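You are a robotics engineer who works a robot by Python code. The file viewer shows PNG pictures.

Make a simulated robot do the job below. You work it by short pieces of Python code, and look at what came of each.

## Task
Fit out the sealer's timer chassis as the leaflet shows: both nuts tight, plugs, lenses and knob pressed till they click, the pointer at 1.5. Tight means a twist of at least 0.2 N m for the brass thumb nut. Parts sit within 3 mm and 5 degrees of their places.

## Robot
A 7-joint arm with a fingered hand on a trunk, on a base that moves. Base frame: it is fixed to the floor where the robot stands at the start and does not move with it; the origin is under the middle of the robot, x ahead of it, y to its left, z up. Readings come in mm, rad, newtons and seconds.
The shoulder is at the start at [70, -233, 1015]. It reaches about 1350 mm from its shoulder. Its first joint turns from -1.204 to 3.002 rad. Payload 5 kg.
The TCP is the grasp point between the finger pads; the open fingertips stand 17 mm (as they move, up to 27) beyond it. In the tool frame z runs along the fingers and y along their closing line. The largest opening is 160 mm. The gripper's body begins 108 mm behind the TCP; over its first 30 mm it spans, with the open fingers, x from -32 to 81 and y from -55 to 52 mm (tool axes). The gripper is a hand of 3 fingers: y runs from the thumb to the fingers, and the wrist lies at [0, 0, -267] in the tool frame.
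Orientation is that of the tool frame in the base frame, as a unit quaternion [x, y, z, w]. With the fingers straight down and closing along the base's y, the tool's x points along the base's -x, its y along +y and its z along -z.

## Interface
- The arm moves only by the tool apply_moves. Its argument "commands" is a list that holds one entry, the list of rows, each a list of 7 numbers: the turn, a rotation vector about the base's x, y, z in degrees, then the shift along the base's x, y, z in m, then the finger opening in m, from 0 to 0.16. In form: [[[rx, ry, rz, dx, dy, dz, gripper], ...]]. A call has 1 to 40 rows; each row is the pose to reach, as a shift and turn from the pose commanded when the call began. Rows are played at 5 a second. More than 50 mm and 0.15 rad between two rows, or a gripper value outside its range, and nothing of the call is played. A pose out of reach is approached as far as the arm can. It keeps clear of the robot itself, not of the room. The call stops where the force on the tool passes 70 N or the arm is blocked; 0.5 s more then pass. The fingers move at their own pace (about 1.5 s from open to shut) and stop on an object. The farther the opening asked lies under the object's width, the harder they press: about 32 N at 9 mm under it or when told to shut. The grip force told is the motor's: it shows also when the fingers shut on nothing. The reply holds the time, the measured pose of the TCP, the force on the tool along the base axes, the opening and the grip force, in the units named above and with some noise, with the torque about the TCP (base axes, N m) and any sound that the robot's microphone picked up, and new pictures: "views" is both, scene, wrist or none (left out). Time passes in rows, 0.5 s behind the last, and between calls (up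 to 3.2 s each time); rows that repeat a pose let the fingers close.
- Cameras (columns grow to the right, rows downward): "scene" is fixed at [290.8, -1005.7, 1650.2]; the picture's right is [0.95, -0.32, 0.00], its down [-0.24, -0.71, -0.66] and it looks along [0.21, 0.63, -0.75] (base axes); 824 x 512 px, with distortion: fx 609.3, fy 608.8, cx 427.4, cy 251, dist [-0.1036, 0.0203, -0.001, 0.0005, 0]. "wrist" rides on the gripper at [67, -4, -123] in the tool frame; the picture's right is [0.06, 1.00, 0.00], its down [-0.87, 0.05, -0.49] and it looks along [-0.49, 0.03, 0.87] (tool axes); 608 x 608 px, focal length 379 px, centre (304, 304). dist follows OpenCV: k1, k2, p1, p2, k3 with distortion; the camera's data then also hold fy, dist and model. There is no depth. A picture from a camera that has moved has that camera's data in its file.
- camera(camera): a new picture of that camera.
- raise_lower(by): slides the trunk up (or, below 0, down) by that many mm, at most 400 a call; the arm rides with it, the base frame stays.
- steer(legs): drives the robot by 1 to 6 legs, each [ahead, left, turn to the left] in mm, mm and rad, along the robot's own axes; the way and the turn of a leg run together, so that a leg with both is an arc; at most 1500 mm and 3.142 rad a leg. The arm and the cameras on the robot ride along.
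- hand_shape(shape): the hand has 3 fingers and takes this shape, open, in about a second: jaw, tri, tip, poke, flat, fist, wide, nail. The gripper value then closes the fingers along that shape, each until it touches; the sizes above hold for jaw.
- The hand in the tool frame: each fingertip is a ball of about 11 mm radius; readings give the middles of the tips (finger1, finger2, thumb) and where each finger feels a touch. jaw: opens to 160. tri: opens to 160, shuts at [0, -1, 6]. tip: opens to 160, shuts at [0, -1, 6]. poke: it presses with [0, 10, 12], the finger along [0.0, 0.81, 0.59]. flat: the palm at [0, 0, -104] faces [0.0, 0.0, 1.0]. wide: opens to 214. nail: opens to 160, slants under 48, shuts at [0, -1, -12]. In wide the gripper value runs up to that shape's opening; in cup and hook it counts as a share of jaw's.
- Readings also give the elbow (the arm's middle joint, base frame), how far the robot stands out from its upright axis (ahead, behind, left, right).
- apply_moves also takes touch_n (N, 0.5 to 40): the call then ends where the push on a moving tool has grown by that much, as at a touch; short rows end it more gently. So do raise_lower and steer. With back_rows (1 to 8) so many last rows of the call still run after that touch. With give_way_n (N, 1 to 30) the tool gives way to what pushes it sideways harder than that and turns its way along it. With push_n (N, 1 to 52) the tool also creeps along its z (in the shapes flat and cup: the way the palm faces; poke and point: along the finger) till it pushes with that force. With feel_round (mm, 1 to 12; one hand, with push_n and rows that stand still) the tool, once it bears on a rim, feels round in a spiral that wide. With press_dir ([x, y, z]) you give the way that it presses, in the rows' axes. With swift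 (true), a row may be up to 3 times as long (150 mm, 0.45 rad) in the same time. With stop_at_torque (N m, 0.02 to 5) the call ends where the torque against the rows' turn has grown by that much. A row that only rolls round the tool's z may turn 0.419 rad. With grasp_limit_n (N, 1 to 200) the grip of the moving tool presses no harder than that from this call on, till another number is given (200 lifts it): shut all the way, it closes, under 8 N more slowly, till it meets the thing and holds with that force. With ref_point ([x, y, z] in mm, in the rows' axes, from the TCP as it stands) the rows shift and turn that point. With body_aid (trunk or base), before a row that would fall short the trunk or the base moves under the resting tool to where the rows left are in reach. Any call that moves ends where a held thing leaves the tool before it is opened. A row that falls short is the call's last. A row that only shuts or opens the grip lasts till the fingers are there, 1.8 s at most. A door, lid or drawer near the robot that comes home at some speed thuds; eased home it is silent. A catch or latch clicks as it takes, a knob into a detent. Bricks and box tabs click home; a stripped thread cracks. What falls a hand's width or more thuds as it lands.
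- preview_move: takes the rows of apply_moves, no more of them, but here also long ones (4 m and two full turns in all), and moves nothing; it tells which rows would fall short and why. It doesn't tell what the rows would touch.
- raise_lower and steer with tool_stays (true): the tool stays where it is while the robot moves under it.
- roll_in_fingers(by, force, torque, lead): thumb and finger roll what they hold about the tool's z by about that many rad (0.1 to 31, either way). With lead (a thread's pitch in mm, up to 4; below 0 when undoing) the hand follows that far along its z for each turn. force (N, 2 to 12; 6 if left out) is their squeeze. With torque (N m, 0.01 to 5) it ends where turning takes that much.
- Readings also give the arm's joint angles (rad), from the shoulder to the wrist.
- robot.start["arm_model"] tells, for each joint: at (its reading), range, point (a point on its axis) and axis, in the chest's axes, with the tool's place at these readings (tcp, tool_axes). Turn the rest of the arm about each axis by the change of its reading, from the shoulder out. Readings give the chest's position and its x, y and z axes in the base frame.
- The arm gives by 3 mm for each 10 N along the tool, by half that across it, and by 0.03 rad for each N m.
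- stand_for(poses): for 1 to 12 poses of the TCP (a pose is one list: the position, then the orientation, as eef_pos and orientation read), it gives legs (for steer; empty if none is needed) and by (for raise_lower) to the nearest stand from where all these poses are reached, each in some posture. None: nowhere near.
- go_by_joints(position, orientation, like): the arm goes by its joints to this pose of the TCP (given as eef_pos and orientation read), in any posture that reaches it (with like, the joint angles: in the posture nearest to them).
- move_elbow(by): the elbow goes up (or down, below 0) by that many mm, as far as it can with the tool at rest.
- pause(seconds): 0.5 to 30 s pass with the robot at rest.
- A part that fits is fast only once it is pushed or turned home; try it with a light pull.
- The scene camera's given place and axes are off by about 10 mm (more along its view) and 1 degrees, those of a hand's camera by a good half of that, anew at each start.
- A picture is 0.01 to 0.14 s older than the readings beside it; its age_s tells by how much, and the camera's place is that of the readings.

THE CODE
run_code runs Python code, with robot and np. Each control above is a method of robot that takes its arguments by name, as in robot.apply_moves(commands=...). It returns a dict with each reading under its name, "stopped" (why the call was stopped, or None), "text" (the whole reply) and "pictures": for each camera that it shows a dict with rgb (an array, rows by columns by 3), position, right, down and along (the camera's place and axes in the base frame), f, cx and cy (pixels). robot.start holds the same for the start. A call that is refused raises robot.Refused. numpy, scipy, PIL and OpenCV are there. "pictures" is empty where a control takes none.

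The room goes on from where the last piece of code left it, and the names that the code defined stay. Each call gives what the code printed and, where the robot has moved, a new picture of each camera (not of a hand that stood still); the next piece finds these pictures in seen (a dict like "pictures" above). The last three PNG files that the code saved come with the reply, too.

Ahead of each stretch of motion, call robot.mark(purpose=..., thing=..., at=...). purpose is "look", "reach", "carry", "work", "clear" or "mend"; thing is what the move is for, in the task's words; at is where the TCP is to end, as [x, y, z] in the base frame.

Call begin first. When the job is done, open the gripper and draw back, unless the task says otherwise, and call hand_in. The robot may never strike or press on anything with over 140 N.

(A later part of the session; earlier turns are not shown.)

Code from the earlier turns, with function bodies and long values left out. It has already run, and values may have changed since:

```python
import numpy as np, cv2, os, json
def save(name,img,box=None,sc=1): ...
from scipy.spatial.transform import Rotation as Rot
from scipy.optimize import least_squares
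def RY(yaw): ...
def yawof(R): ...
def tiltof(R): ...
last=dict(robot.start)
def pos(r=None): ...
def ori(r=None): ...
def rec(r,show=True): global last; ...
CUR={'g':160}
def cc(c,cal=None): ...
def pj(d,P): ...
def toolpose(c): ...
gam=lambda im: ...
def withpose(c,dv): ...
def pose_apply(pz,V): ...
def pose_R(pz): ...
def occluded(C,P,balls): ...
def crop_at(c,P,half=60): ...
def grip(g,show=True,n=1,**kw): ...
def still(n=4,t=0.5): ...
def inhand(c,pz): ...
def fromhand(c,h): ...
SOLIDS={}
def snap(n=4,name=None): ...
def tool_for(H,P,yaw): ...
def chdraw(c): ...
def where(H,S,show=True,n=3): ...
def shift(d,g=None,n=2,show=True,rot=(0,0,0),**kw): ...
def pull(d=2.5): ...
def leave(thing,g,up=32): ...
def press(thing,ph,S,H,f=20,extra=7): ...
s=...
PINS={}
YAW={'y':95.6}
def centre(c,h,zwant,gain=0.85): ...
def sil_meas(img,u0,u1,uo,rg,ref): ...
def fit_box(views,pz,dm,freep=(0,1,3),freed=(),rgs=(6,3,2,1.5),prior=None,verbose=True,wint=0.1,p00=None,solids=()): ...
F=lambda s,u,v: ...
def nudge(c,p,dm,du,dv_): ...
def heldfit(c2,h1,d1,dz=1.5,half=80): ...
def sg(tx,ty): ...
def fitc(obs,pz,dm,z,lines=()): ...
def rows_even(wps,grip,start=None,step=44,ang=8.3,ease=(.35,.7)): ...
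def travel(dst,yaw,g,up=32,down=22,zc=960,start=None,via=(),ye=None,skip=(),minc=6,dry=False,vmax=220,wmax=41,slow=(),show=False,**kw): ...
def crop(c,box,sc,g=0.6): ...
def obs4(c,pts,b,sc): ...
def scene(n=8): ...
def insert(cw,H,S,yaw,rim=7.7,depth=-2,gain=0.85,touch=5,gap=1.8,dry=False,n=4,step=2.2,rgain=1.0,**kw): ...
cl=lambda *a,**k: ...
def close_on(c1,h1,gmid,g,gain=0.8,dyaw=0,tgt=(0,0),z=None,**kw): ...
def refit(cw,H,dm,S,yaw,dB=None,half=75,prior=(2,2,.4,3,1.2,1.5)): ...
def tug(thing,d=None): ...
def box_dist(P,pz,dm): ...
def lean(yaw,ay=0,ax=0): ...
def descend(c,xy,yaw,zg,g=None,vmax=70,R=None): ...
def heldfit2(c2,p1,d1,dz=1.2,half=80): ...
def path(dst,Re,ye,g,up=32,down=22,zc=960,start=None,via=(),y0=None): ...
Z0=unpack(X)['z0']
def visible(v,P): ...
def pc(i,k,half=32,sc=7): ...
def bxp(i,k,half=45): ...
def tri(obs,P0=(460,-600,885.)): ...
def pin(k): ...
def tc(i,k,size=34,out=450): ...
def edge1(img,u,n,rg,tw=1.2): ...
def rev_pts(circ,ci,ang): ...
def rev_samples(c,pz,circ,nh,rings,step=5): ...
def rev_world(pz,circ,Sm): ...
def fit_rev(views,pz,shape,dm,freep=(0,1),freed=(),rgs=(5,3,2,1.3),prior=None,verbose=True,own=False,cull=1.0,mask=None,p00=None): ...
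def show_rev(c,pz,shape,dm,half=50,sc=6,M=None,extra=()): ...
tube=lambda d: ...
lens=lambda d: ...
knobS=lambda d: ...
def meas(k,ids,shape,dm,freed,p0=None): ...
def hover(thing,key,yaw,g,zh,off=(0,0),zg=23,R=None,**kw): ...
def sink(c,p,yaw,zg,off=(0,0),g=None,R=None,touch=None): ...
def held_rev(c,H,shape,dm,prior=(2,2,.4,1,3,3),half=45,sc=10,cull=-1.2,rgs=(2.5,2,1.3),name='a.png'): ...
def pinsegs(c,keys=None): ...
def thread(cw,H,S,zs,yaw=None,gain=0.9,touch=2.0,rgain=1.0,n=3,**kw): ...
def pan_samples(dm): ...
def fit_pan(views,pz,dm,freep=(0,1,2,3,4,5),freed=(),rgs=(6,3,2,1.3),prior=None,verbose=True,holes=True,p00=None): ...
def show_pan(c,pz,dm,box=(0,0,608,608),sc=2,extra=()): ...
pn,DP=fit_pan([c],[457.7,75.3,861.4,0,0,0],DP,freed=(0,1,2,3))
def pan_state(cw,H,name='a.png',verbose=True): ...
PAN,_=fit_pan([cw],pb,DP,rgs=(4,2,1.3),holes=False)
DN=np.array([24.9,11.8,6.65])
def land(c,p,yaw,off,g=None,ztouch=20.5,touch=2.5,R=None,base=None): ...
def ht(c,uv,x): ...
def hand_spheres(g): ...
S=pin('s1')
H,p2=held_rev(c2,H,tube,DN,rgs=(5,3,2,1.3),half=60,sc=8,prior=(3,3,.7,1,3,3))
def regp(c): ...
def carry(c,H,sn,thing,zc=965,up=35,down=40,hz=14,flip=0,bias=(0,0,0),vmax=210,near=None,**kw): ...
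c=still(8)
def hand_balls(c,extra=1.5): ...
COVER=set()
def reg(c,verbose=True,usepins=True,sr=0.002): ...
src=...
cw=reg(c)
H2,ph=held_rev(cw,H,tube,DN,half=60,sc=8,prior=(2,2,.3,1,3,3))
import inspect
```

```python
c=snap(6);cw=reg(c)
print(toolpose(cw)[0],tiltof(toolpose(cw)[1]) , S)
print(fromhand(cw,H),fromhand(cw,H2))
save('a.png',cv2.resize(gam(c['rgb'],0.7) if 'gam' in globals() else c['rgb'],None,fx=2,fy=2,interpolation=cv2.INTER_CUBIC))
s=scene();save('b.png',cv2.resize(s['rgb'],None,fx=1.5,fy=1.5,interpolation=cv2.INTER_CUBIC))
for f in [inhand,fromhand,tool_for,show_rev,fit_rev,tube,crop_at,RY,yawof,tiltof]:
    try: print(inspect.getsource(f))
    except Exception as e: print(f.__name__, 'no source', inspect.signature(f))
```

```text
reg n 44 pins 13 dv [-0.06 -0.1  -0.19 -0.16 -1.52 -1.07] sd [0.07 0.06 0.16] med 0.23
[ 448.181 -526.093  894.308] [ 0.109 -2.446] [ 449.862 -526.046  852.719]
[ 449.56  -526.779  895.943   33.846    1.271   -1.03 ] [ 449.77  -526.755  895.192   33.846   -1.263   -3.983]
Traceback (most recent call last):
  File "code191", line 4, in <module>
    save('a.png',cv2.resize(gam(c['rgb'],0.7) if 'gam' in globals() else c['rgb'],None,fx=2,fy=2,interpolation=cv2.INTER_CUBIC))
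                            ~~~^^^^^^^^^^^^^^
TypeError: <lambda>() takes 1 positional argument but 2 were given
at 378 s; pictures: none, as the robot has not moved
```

```python
save('a.png',cv2.resize(gam(c['rgb']),None,fx=2,fy=2,interpolation=cv2.INTER_CUBIC))
s=scene();print(type(s))
save('b.png',cv2.resize(s['rgb'],None,fx=1.5,fy=1.5,interpolation=cv2.INTER_CUBIC))
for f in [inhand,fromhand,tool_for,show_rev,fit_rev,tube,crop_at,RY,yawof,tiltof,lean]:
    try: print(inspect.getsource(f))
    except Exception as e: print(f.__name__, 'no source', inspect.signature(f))
```

```text
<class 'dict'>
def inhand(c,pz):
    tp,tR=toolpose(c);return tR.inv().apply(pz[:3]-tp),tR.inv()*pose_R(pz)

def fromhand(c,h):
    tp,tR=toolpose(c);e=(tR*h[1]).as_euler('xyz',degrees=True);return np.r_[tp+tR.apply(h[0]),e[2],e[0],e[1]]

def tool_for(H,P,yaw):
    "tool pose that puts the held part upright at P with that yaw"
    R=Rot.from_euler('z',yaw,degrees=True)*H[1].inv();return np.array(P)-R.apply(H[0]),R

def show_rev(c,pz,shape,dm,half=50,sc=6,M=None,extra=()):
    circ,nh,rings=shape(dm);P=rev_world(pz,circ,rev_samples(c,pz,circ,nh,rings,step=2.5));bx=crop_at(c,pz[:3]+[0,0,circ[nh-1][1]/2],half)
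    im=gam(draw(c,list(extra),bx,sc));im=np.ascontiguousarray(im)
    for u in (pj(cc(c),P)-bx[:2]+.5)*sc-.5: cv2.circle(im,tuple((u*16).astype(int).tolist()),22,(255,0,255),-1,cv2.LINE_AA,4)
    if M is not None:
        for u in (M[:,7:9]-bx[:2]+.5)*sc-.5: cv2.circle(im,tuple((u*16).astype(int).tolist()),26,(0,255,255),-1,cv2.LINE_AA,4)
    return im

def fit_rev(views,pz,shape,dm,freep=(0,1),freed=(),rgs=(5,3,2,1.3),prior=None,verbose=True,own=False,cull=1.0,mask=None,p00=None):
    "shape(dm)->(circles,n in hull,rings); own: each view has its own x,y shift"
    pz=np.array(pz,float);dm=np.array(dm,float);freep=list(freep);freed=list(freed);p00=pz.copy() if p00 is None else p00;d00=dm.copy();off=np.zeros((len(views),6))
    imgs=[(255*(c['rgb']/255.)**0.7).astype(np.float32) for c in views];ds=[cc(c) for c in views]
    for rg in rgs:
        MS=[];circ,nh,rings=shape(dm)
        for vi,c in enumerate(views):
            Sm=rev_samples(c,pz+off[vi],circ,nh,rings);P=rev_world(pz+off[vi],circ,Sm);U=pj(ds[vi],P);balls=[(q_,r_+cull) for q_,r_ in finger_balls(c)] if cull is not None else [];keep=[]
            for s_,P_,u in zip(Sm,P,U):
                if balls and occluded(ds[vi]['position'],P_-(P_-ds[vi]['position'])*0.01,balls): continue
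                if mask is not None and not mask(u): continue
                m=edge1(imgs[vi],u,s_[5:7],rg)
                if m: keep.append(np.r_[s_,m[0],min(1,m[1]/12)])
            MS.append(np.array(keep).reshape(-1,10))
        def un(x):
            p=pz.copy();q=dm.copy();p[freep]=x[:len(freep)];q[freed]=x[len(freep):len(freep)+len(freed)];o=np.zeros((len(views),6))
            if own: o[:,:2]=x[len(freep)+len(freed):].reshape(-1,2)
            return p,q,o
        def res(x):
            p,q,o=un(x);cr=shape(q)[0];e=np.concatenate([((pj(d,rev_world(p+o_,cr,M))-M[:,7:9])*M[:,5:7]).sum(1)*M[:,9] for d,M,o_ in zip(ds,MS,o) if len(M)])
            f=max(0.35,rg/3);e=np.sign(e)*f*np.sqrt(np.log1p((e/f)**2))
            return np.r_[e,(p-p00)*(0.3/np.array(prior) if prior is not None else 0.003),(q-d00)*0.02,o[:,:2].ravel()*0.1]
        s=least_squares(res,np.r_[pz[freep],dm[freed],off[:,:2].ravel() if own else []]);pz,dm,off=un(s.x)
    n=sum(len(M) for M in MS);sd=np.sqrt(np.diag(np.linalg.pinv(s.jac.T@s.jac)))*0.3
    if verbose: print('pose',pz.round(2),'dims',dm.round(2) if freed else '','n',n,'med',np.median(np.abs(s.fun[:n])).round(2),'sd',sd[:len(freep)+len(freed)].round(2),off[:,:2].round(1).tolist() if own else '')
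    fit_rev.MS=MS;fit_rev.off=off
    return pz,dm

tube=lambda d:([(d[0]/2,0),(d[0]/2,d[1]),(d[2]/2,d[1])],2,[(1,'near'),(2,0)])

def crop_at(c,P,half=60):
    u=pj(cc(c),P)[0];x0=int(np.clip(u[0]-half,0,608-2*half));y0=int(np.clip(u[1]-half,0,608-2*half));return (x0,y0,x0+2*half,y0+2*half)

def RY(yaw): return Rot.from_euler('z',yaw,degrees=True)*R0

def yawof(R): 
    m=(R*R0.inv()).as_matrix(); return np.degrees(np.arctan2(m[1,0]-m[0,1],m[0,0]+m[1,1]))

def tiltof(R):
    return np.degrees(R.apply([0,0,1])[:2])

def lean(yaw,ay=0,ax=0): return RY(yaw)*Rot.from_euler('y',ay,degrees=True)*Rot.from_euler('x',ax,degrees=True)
at 378 s; pictures: a.png, b.png
```

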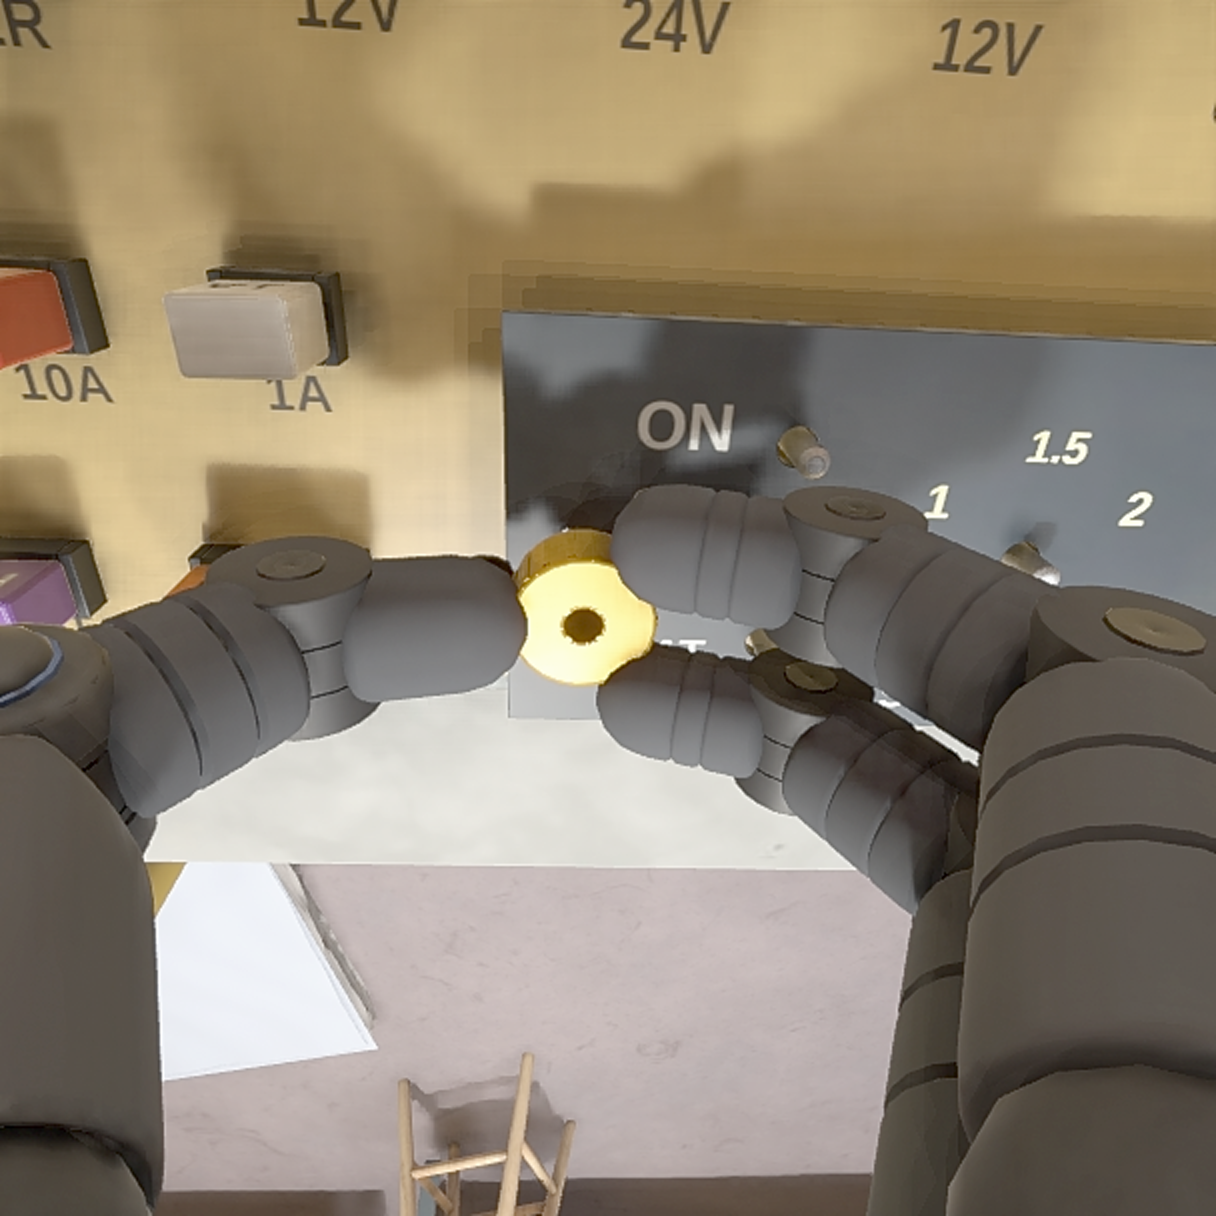

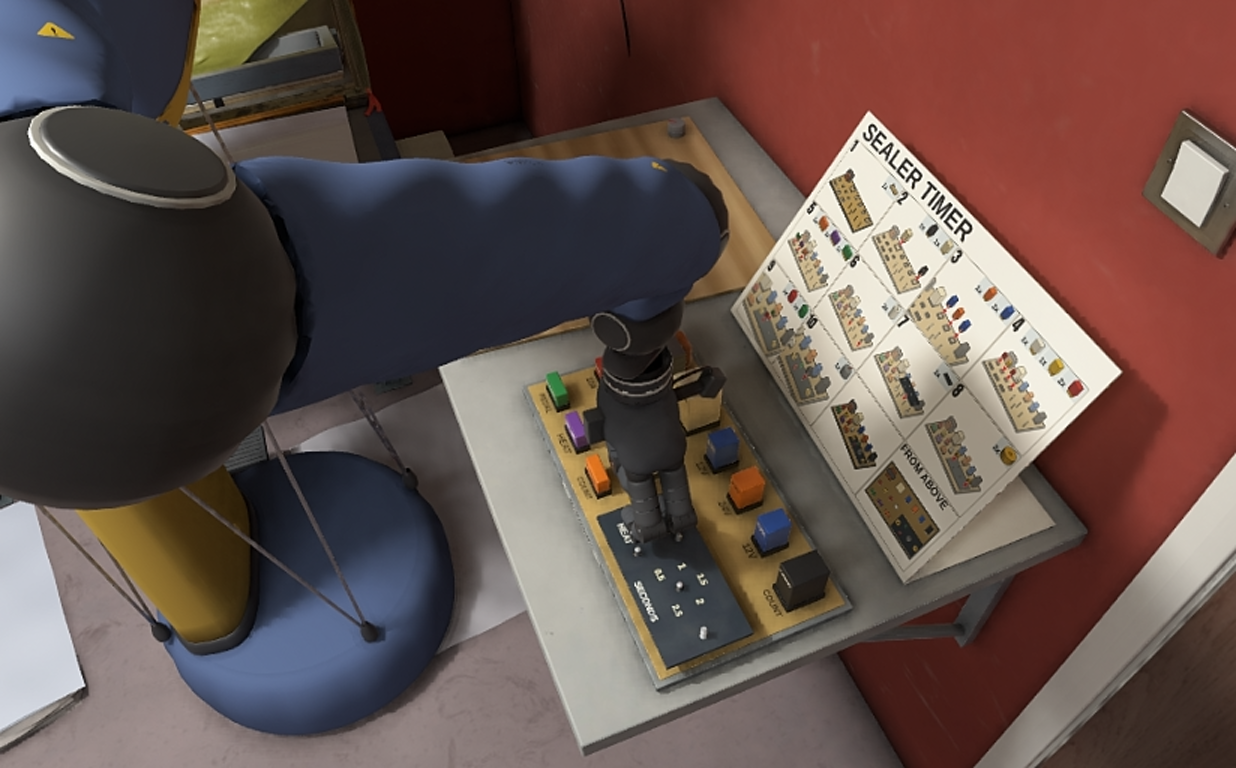

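```python
c=snap(16);cw=reg(c)
a=show_rev(cw,fromhand(cw,H),tube,DN,48,10);b=show_rev(cw,fromhand(cw,H2),tube,DN,48,10)
save('a.png',np.hstack([a,b]))
bx=crop_at(cw,fromhand(cw,H)[:3]+[0,0,6],48)
save('b.png',cv2.resize(c['rgb'][bx[1]:bx[3],bx[0]:bx[2]],None,fx=10,fy=10,interpolation=cv2.INTER_CUBIC))
print(H[0],H2[0],H[1].apply([0,0,1]),H2[1].apply([0,0,1]))
```

```text
reg n 44 pins 13 dv [-0.06 -0.1  -0.19 -0.16 -1.52 -1.08] sd [0.07 0.06 0.16] med 0.23
[ 1.332  0.842 -1.602] [ 1.543  0.8   -0.852] [-0.005  0.071 -0.997] [-0.072  0.058 -0.996]
at 378 s; pictures: a.png, b.png
```

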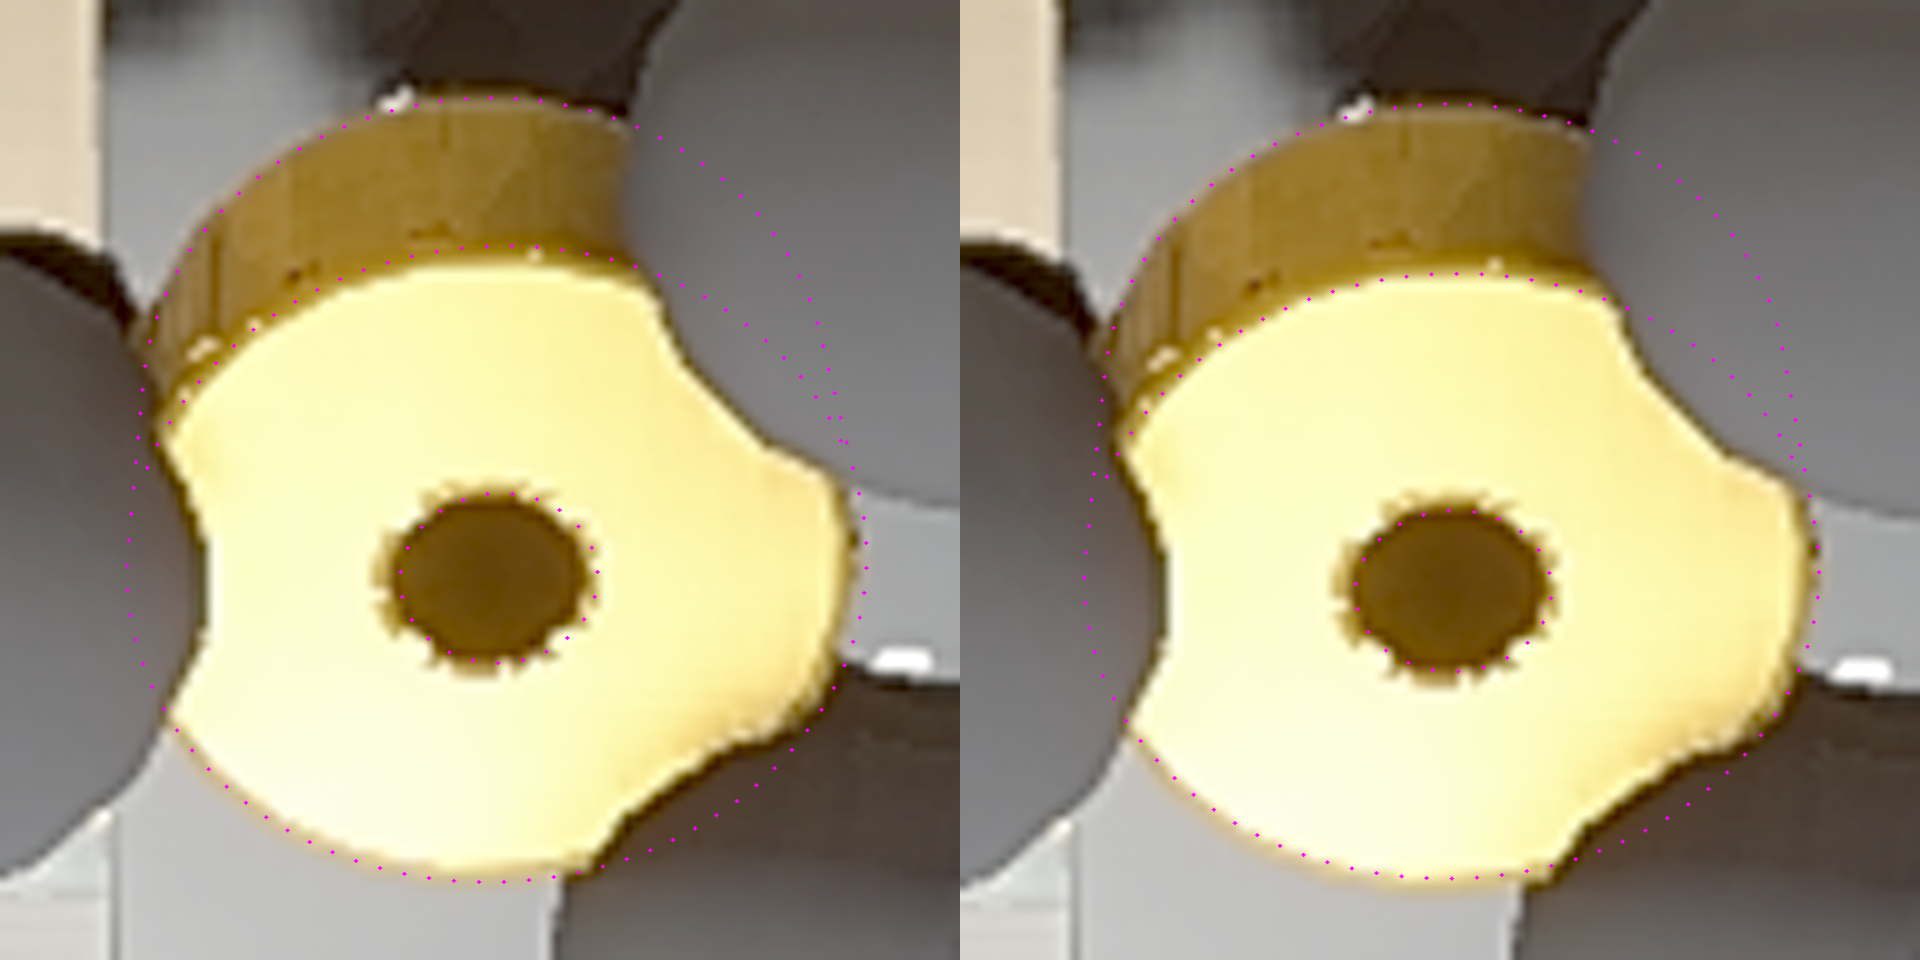

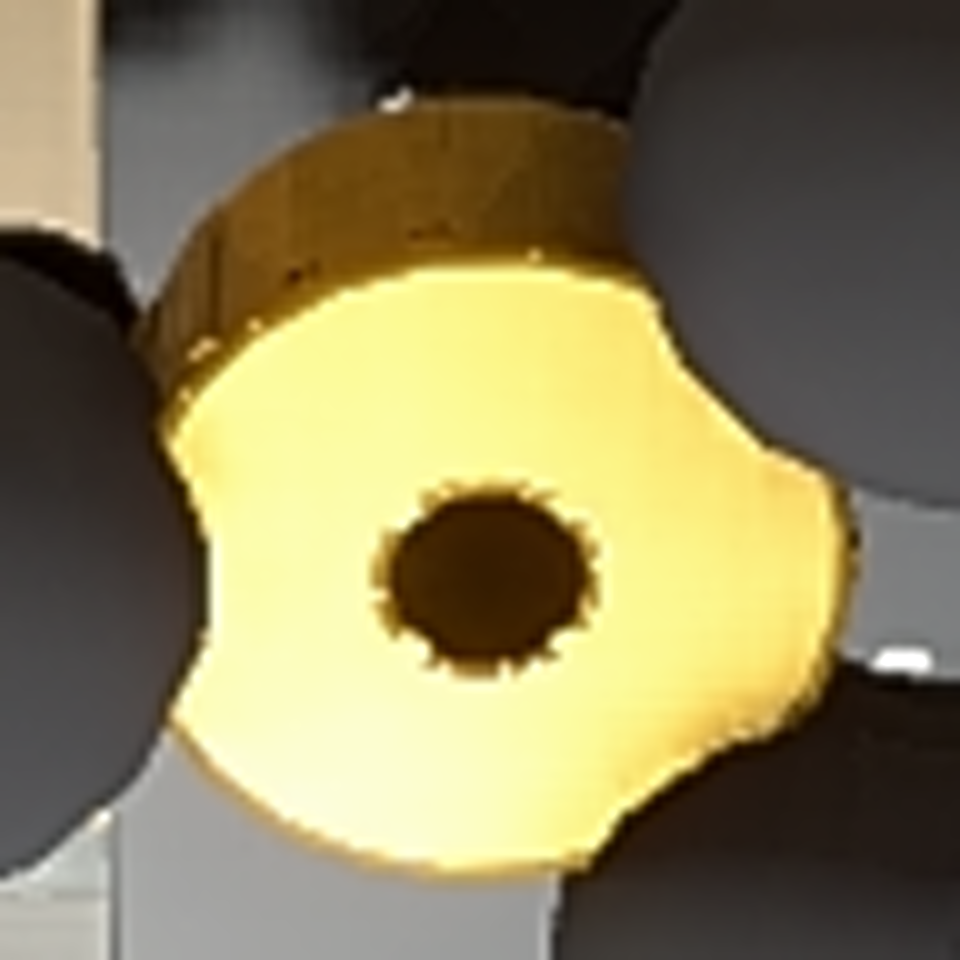

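```python
def down(dxy,dzs,touch=2.0,rv=(0,0,0),nx=2,g=None,**kw):
    g=(CUR['g'] if g is None else g)
    rows=[[*(np.array(rv)*min(1,(i+1)/nx)),*(np.array(dxy)*min(1,(i+1)/nx)/1000),-dz/1000,g/1000] for i,dz in enumerate(dzs)]
    r=robot.apply_moves(commands=[[[float(a) for a in rw] for rw in rows]],touch_n=touch,**kw);rec(r,False);CUR['g']=g
    print('down:',r['contact_force'],r['torque'],r.get('heard'),r['stopped'],r['grip_width'],r['grip_force'],r['eef_pos']);return r
def wh(H,S,n=6):
    c=snap(n);cw=reg(c,verbose=False);ph=fromhand(cw,H)
    print('   off',(ph[:3]-S).round(2),'tilt',ph[4:].round(1),'| cam',toolpose(cw)[0].round(2),'rd',pos(),'tool tilt',tiltof(toolpose(cw)[1]).round(1));return cw,ph
robot.mark(purpose='carry',thing='first brass thumb nut onto its stud',at=[float(S[0]),float(S[1]),float(S[2]+36)])
r=down((0.3,0.7),[0.5,1.2,2.4,3.6,5,6.5,8,10,12,14,16,18],touch=2.0)
cw,ph=wh(H,S)
save('a.png',show_rev(cw,ph,tube,DN,60,8))
```

```text
down: [0.1, -0.9, -0.2] [-0.04, 0.0, -0.01] None stopped in row 12: the force on the tool changed by as much as was asked; the commanded pose now lies on the row's line, as far along as the tool got 12.2 8.4 [449.0, -524.8, 882.1]
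   off [ 0.85 -0.03 29.75] tilt [ 1.3 -1. ] | cam [ 449.33 -525.38  880.84] rd [ 449.  -524.8  882.1] tool tilt [ 0.  -2.4]
at 381 s; pictures: scene, wrist, a.png
```

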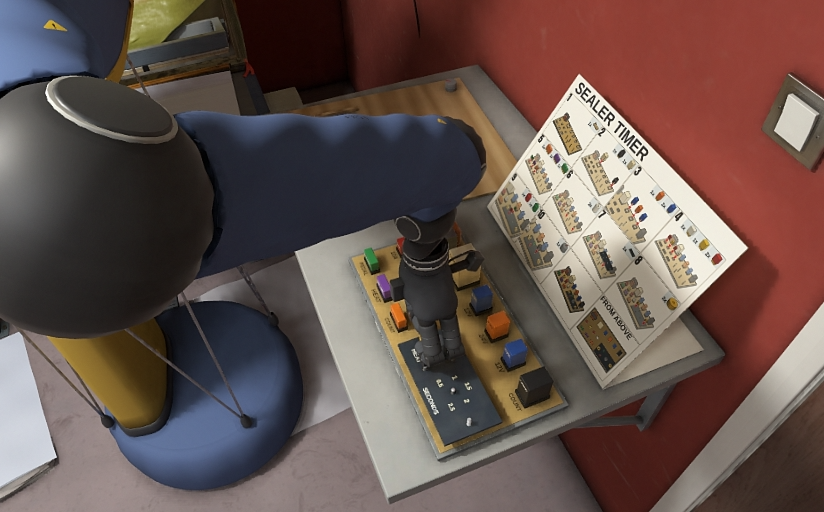

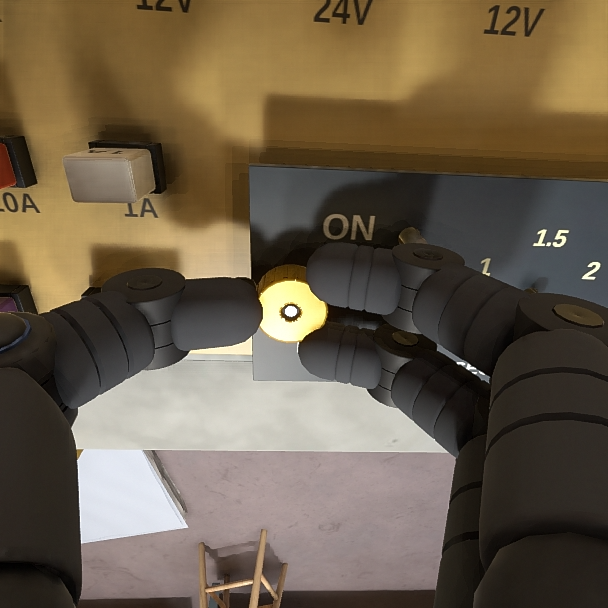

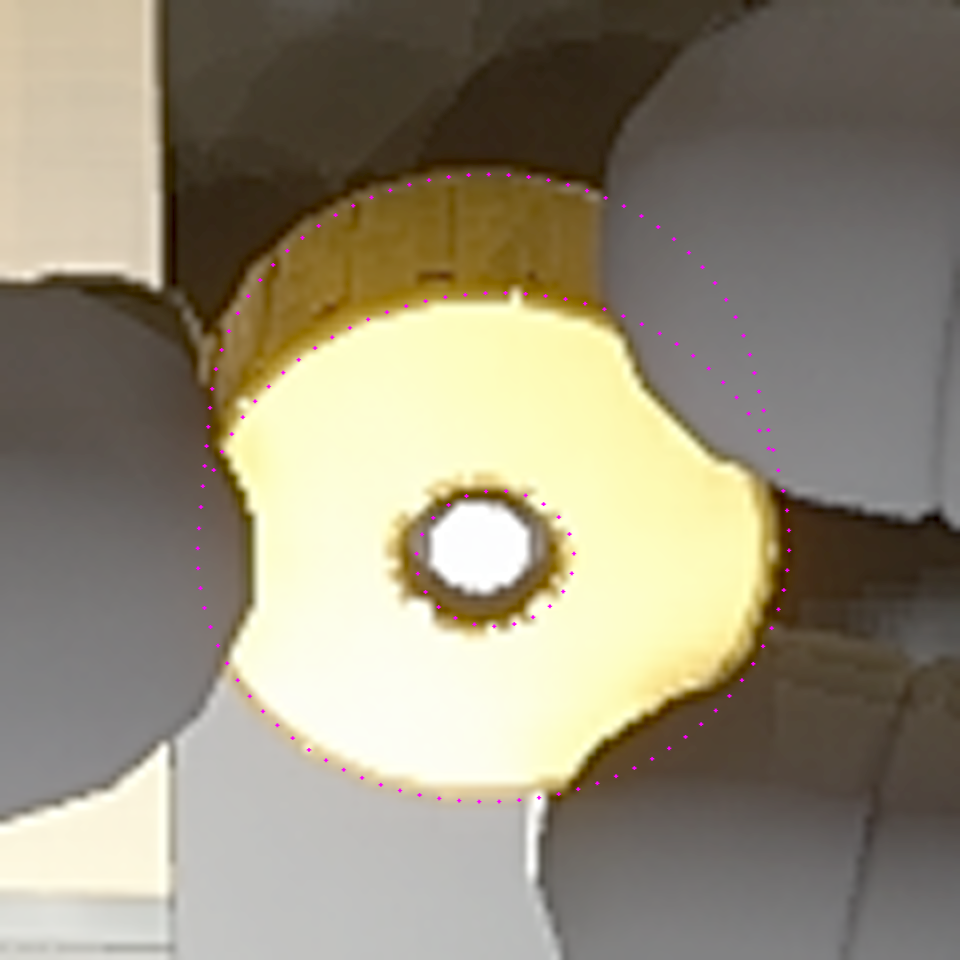

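```python
print(last['text'])
tp,tR=toolpose(cw)
for k in ['lg','lr','kn','s1']:
    print(k,tR.inv().apply(pin(k)+[0,0,33.7 if k!='s1' else 40]-tp).round(1))
c=snap(10)
save('a.png',cv2.resize(gam(c['rgb'][180:480,240:560]),None,fx=4,fy=4,interpolation=cv2.INTER_CUBIC))
s=scene();save('b.png',cv2.resize(gam(s['rgb'][310:410,380:500]),None,fx=10,fy=10,interpolation=cv2.INTER_CUBIC))
```

```text
clock: 381.4
eef_pos: [449.0, -524.8, 882.1]
orientation: [0.999, 0.032, -0.001, 0.021]
contact_force: [0.1, -0.9, -0.2]
torque: [-0.04, 0.0, -0.01]
grip_width: 12.2
grip_force: 8.4
shape: nail
fingertips: [[14.4, 16.0, -12.3], [-14.8, 15.3, -11.9], [0.5, -20.3, -12.4]]
touch: [[9.2, 9.5, -5.9], [-9.0, 8.6, -5.0], [1.3, -9.8, -12.8]]
joint angles: [1.566, 1.229, -2.182, 2.016, -1.031, -0.291, -2.543]
elbow: [189.6, -758.4, 1474.5]
joints allow a turn about the tool's z of: [5.585, -0.349]
trunk travel left (down, up): [-887.0, 53.0]
robot x, y, heading: [-49.8, 8.1, -0.058]
stands out: [623.0, 280.0, 280.0, 855.0]
chest position: [-45.8, 0.2, 1496.3]
chest axes: [[0.9983, -0.0584, -0.0031], [0.0584, 0.9983, 0.0058], [0.0028, -0.006, 1.0]]
stops so far: 1
stopped in row 12: the force on the tool changed by as much as was asked; the commanded pose now lies on the row's line, as far along as the tool got
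lg [22.8 42.9 -3.8]
lr [-21.2  43.3  -3.7]
kn [ 1.4 94.4 -1.6]
s1 [  0.5   1.2 -11.8]
at 381 s; pictures: a.png, b.png
```

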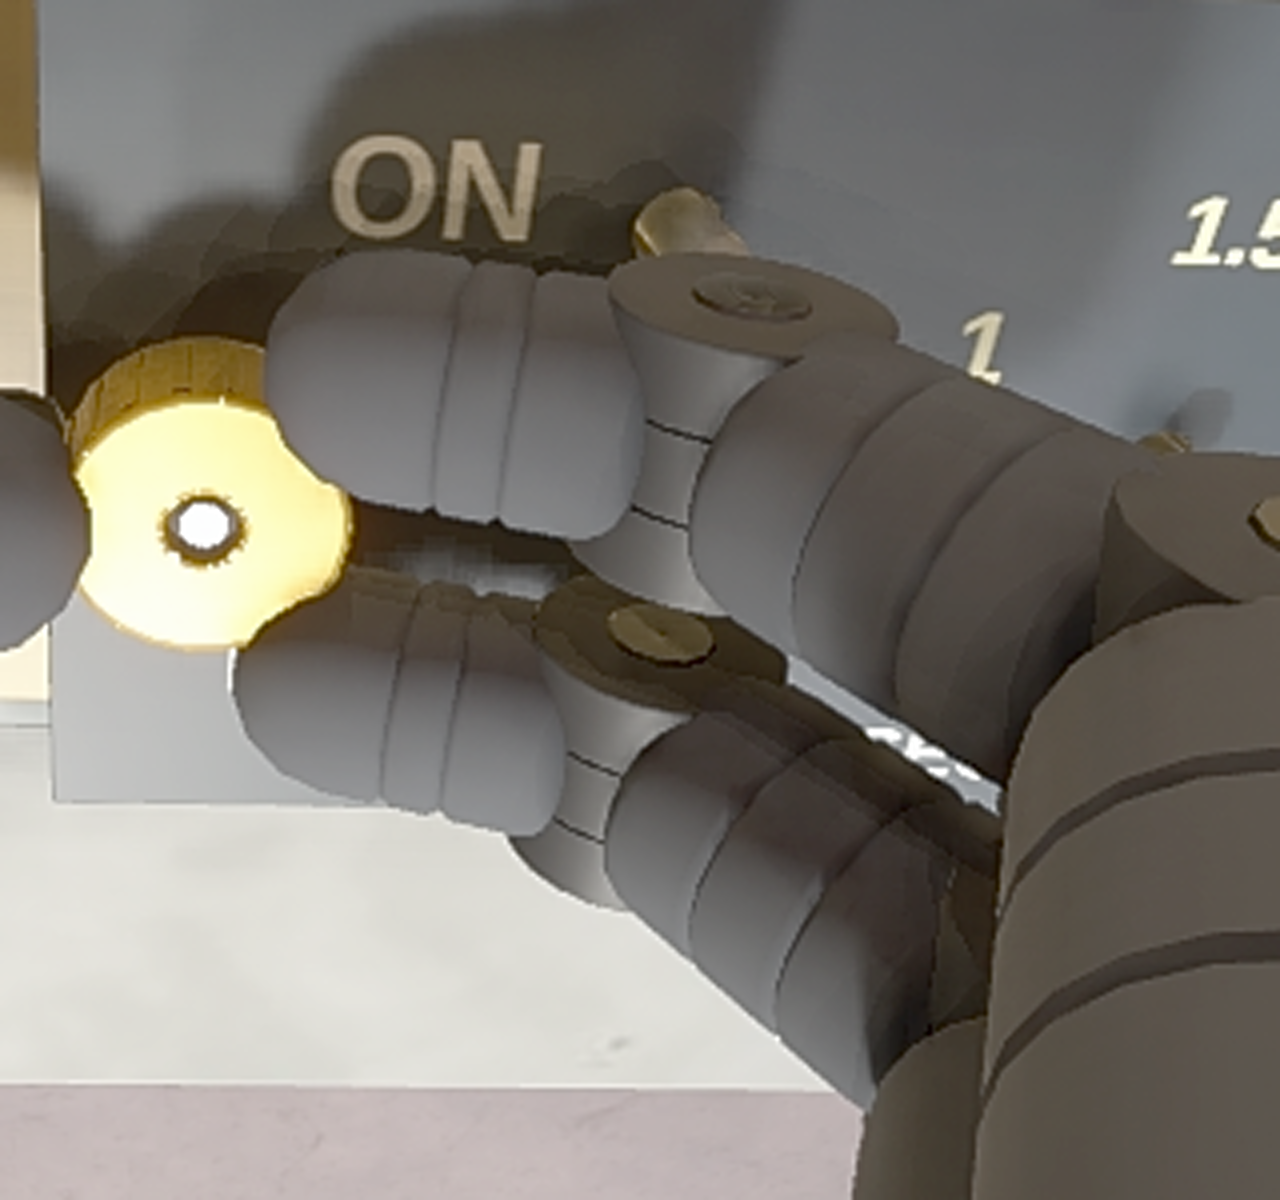

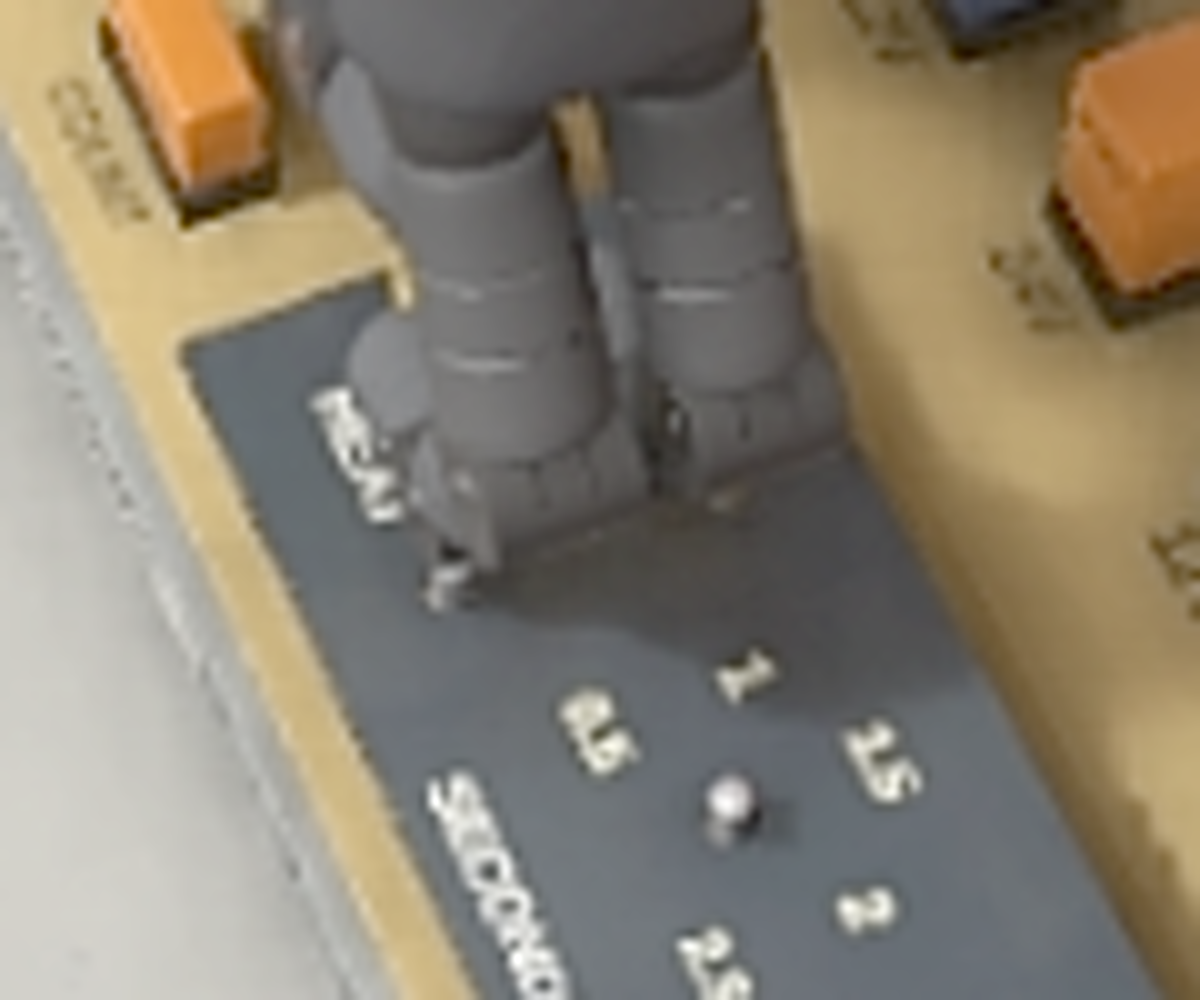

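```python
d=cc(c);tp,tR=toolpose(c)
def ray_tool(c,u):
    d=cc(c);tp,tR=toolpose(c);v=np.array(d['along'])+np.array(d['right'])*(u[0]-d['cx'])/d['f']+np.array(d['down'])*(u[1]-d['cy'])/d['f']
    return tR.inv().apply(np.array(d['position'])-tp),tR.inv().apply(v)
def on_x(c,u,x):
    o,v=ray_tool(c,u);return o+v*(x-o[0])/v[0]
U=lambda a,b:(240+(a+.5)/4-.5,180+(b+.5)/4-.5)
for x in (26,27,28,29):
    print(x,'cap1',on_x(c,U(752,296),x).round(1),'rim L',on_x(c,U(609,283),x).round(1),'rim R',on_x(c,U(898,330),x).round(1),'rim low',on_x(c,U(745,252),x).round(1),'rim top',on_x(c,U(760,360),x).round(1))
    print('   cap2',on_x(c,U(661,634),x-29.5).round(1))
```

```text
26 cap1 [ 26.   41.4 -16.3] rim L [ 26.   30.8 -15.3] rim R [ 26.   50.6 -21.6] rim low [26.  43.7 -6.3] rim top [ 26.   38.5 -28.6]
   cap2 [ -3.5  39.7 -18.2]
27 cap1 [ 27.   40.4 -19. ] rim L [ 27.   30.1 -18. ] rim R [ 27.   49.4 -24.1] rim low [27.  42.6 -9.3] rim top [ 27.   37.6 -30.9]
   cap2 [ -2.5  39.1 -19.7]
28 cap1 [ 28.   39.5 -21.7] rim L [ 28.   29.4 -20.7] rim R [ 28.   48.2 -26.7] rim low [ 28.   41.6 -12.2] rim top [ 28.   36.7 -33.3]
   cap2 [ -1.5  38.6 -21.3]
29 cap1 [ 29.   38.5 -24.4] rim L [ 29.   28.7 -23.4] rim R [ 29.   47.  -29.2] rim low [ 29.   40.6 -15.1] rim top [ 29.   35.8 -35.7]
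   cap2 [ -0.5  38.1 -22.8]
at 381 s; pictures: none, as the robot has not moved
```

```python
for x in (12,13,14): print(x,'thumb cap',on_x(c,(141.5,286),x).round(1),'rim low',on_x(c,(143,268),x).round(1))
print({k:(v[0][:2].round(0).tolist(),np.round(v[1],0).tolist()) for k,v in SOLIDS.items() if np.linalg.norm(v[0][:2]-S[:2])<130})
def turn_rows(cw,y0,y1,step=8.2,g=None,dz=0,dxy=(0,0)):
    g=CUR['g'] if g is None else g;tp,tR=toolpose(cw);n=int(np.ceil(abs(y1-y0)/step));T0=(RY(y0).inv()*tR).as_rotvec();rows=[]
    for i in range(1,n+1):
        s=i/n;R=RY(y0+(y1-y0)*s)*Rot.from_rotvec(T0*(1-s));rows.append([*(R*tR.inv()).as_rotvec(degrees=True),dxy[0]*s/1000,dxy[1]*s/1000,dz*s/1000,g/1000])
    return [[float(a) for a in rw] for rw in rows]
tp,tR=toolpose(cw);y0=yawof(tR)%360
rows=turn_rows(cw,y0,94.1);ref=[float(v) for v in S+[0,0,35]-tp];print(y0,len(rows),ref)
robot.mark(purpose='work',thing='screw the first brass thumb nut down',at=[float(v) for v in pos()-[0,0,5]])
r=robot.apply_moves(commands=[rows],ref_point=ref,push_n=2.0,stop_at_torque=0.15);rec(r,False);print(r['text'])
YAW['y']=yawof(ori())%360
cw,ph=wh(H,S)
```

```text
12 thumb cap [ 12.  -44.4 -20.6] rim low [ 12.  -48.8  -7.7]
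13 thumb cap [ 13.  -43.6 -22.5] rim low [ 13.  -47.9  -9.8]
14 thumb cap [ 14.  -42.7 -24.4] rim low [ 14.  -46.9 -12. ]
{'V1': ([559.0, -476.0], [28.0, 22.0, 8.0, 44.0, 1.0]), 'V24': ([563.0, -532.0], [28.0, 22.0, 8.0, 44.0, 1.0]), 'F3': ([480.0, -415.0], [14.0, 20.0, 8.0, 29.0, 1.0]), 'F4': ([484.0, -463.0], [14.0, 20.0, 8.0, 29.0, 1.0]), 'PC': ([423.0, -459.0], [14.0, 36.0, 8.0, 27.0, 1.0]), 'sp1': ([450.0, -526.0], [15.0, 15.0, 0.0, 20.0]), 'panel': ([455.0, -600.0], [88.0, 176.0, 0.0, 24.0])}
183.48674388433844 11 [0.5271669435629747, -0.6650146949300506, 6.8805721449670045]
clock: 384.0
eef_pos: [451.3, -523.9, 880.3]
orientation: [0.733, -0.68, -0.002, -0.001]
contact_force: [-1.0, -3.1, 2.9]
torque: [0.03, 0.07, 0.04]
grip_width: 12.8
grip_force: 8.1
shape: nail
fingertips: [[14.4, 16.0, -12.3], [-14.7, 13.2, -12.3], [-0.3, -20.7, -12.1]]
touch: [[9.0, 8.9, -4.5], [-8.9, 7.2, -4.0], [0.5, -10.4, -12.8]]
joint angles: [1.431, 1.271, -2.005, 1.998, -1.061, -0.265, -1.038]
elbow: [173.2, -764.8, 1454.1]
joints allow a turn about the tool's z of: [4.014, -1.92]
trunk travel left (down, up): [-887.0, 53.0]
robot x, y, heading: [-49.8, 8.1, -0.058]
stands out: [621.0, 280.0, 280.0, 860.0]
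chest position: [-46.1, -0.3, 1496.3]
chest axes: [[0.9983, -0.0582, -0.0029], [0.0582, 0.9983, 0.0061], [0.0025, -0.0063, 1.0]]
stops so far: 1
   off [-0.45 -0.51 29.23] tilt [ 3.5 -2.2] | cam [ 450.13 -525.16  880.35] rd [ 451.3 -523.9  880.3] tool tilt [0.1 0.2]
at 384 s; pictures: scene, wrist
```

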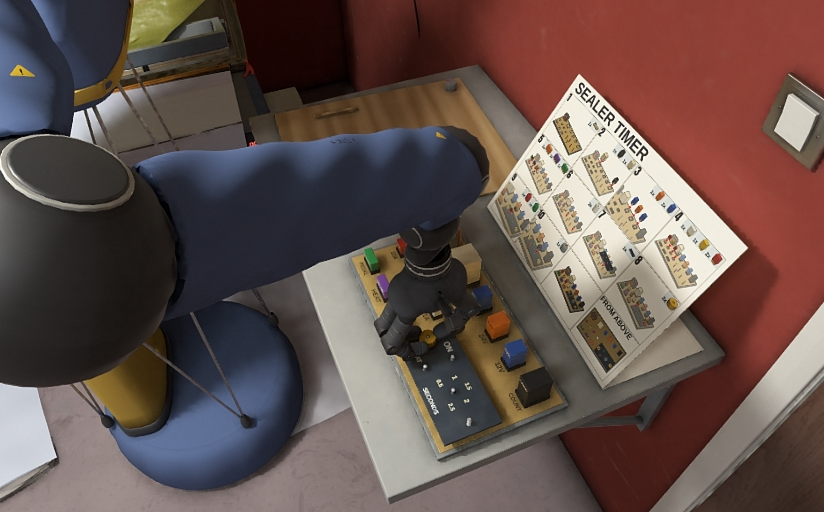

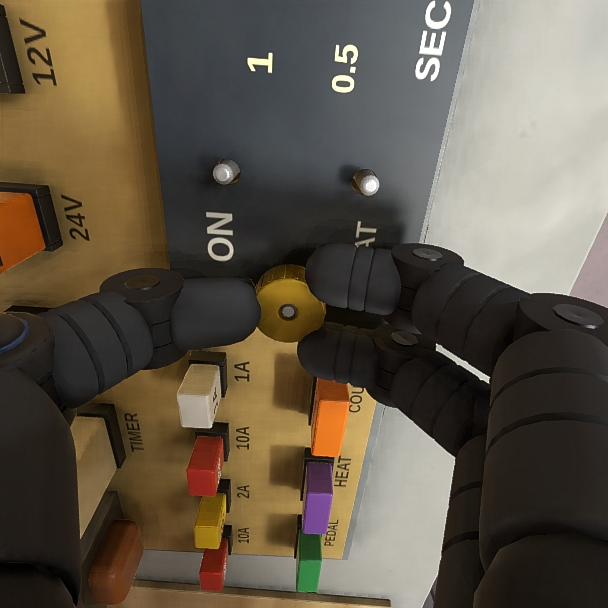

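```python
def nutz(S,z0,n=10,free=(0,1,2),name='a.png',pr=(1,1,3,1,2,2)):
    c=snap(n);cw=reg(c,verbose=False);p=np.r_[S+[0,0,z0],0,0,0]
    p,_=fit_rev([cw],p,tube,DN,freep=free,rgs=(3,2,1.3),prior=list(pr),cull=-1.2)
    print('nut rel stud',(p[:3]-S).round(2),p[4:].round(1),'| tool',(toolpose(cw)[0]-S).round(2),'yaw',round(yawof(toolpose(cw)[1]),1),'tilt',tiltof(toolpose(cw)[1]).round(1))
    save(name,show_rev(cw,p,tube,DN,50,9,fit_rev.MS[0]));return cw,p
cw,p=nutz(S,29.3);cw,p=nutz(S,29.3,free=(2,),name='b.png')
```

```text
pose [ 450.09 -526.63  881.92    0.      0.      0.  ] dims  n 45 med 0.15 sd [0.03 0.12 0.21] 
nut rel stud [ 0.23 -0.59 29.2 ] [0. 0.] | tool [ 0.28  0.89 27.62] yaw 95.0 tilt [0.1 0.1]
pose [ 449.86 -526.05  880.94    0.      0.      0.  ] dims  n 47 med 0.36 sd [0.05] 
nut rel stud [ 0.    0.   28.22] [0. 0.] | tool [ 0.28  0.89 27.62] yaw 95.0 tilt [0.1 0.2]
at 384 s; pictures: a.png, b.png
```

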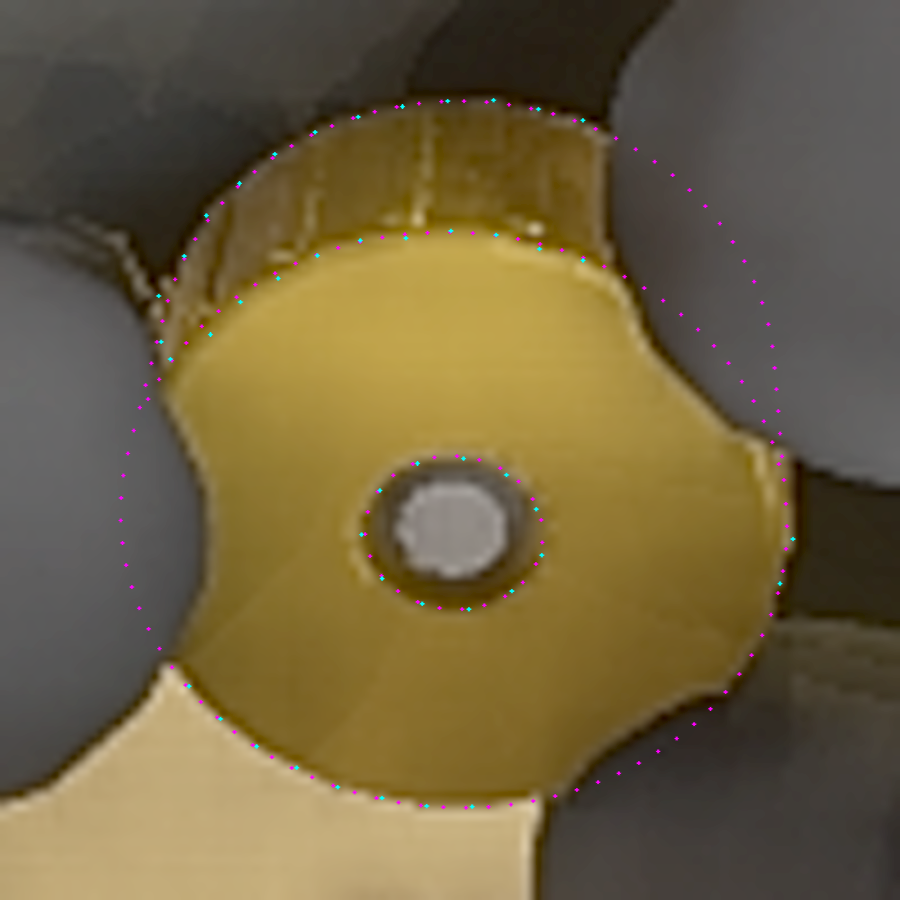

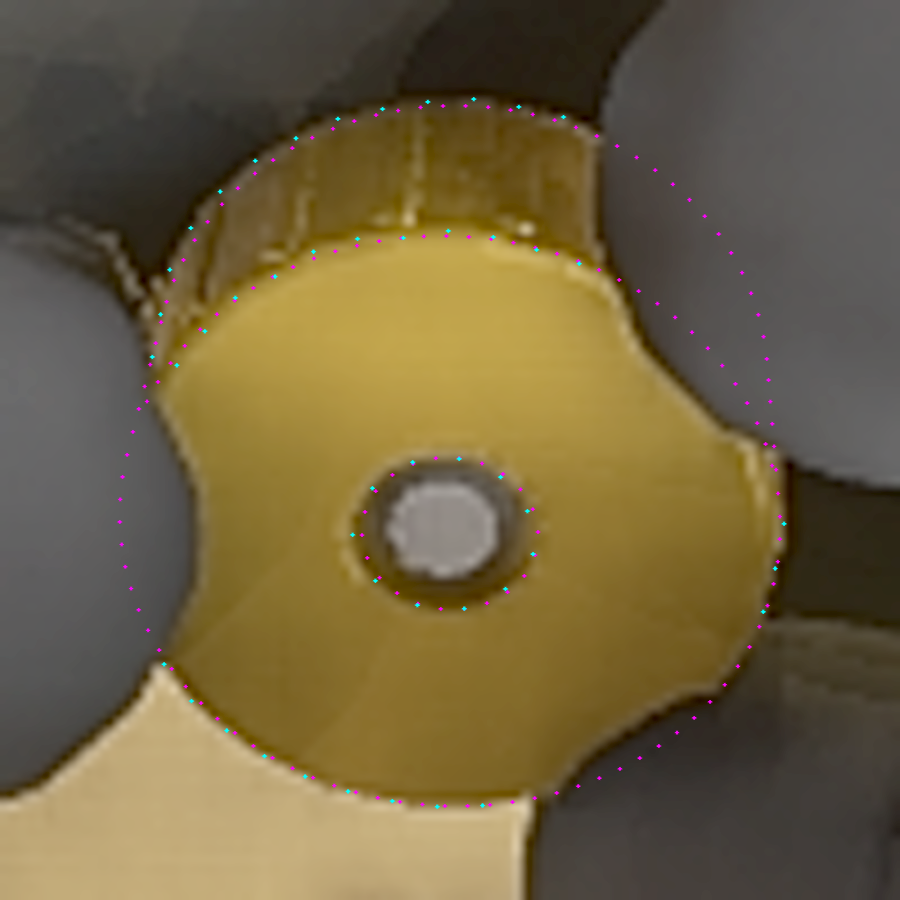

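```python
t0=last['clock'];p0=pos()
r=robot.roll_in_fingers(by=3.14,force=6,torque=0.25,lead=1.5);rec(r,False);print(r['text']);print(r['clock']-t0,pos()-p0)
cw,p=nutz(S,28.4)
```

```text
clock: 392.5
eef_pos: [450.3, -526.6, 878.5]
orientation: [0.678, 0.735, 0.001, -0.001]
contact_force: [0.1, -1.2, 0.2]
mean force: [-0.93, -1.31, 1.29]
torque: [0.0, -0.02, -0.01]
grip_width: 20.0
grip_force: 0.1
shape: nail
fingertips: [[15.7, 20.9, -11.5], [-15.2, 20.1, -12.2], [0.2, -22.9, -13.1]]
joint angles: [0.836, 1.285, -1.279, 1.979, -1.255, -0.346, 2.039]
elbow: [124.1, -763.8, 1375.1]
trunk travel left (down, up): [-887.0, 53.0]
robot x, y, heading: [-49.8, 8.1, -0.06]
stands out: [622.0, 280.0, 280.0, 859.0]
chest position: [-47.5, -0.2, 1498.5]
chest axes: [[0.9983, -0.0584, -0.0028], [0.0584, 0.9983, 0.0058], [0.0024, -0.006, 1.0]]
stops so far: 1
fingers rolled: 3.142
strokes: 2
8.5 [-1.  -2.7 -1.8]
pose [ 450.12 -527.17  881.9     0.      0.      0.  ] dims  n 68 med 0.19 sd [0.03 0.08 0.15] 
nut rel stud [ 0.26 -1.12 29.18] [0. 0.] | tool [-0.11 -1.66 25.87] yaw -85.2 tilt [0.1 0.7]
at 393 s; pictures: scene, wrist, a.png
```

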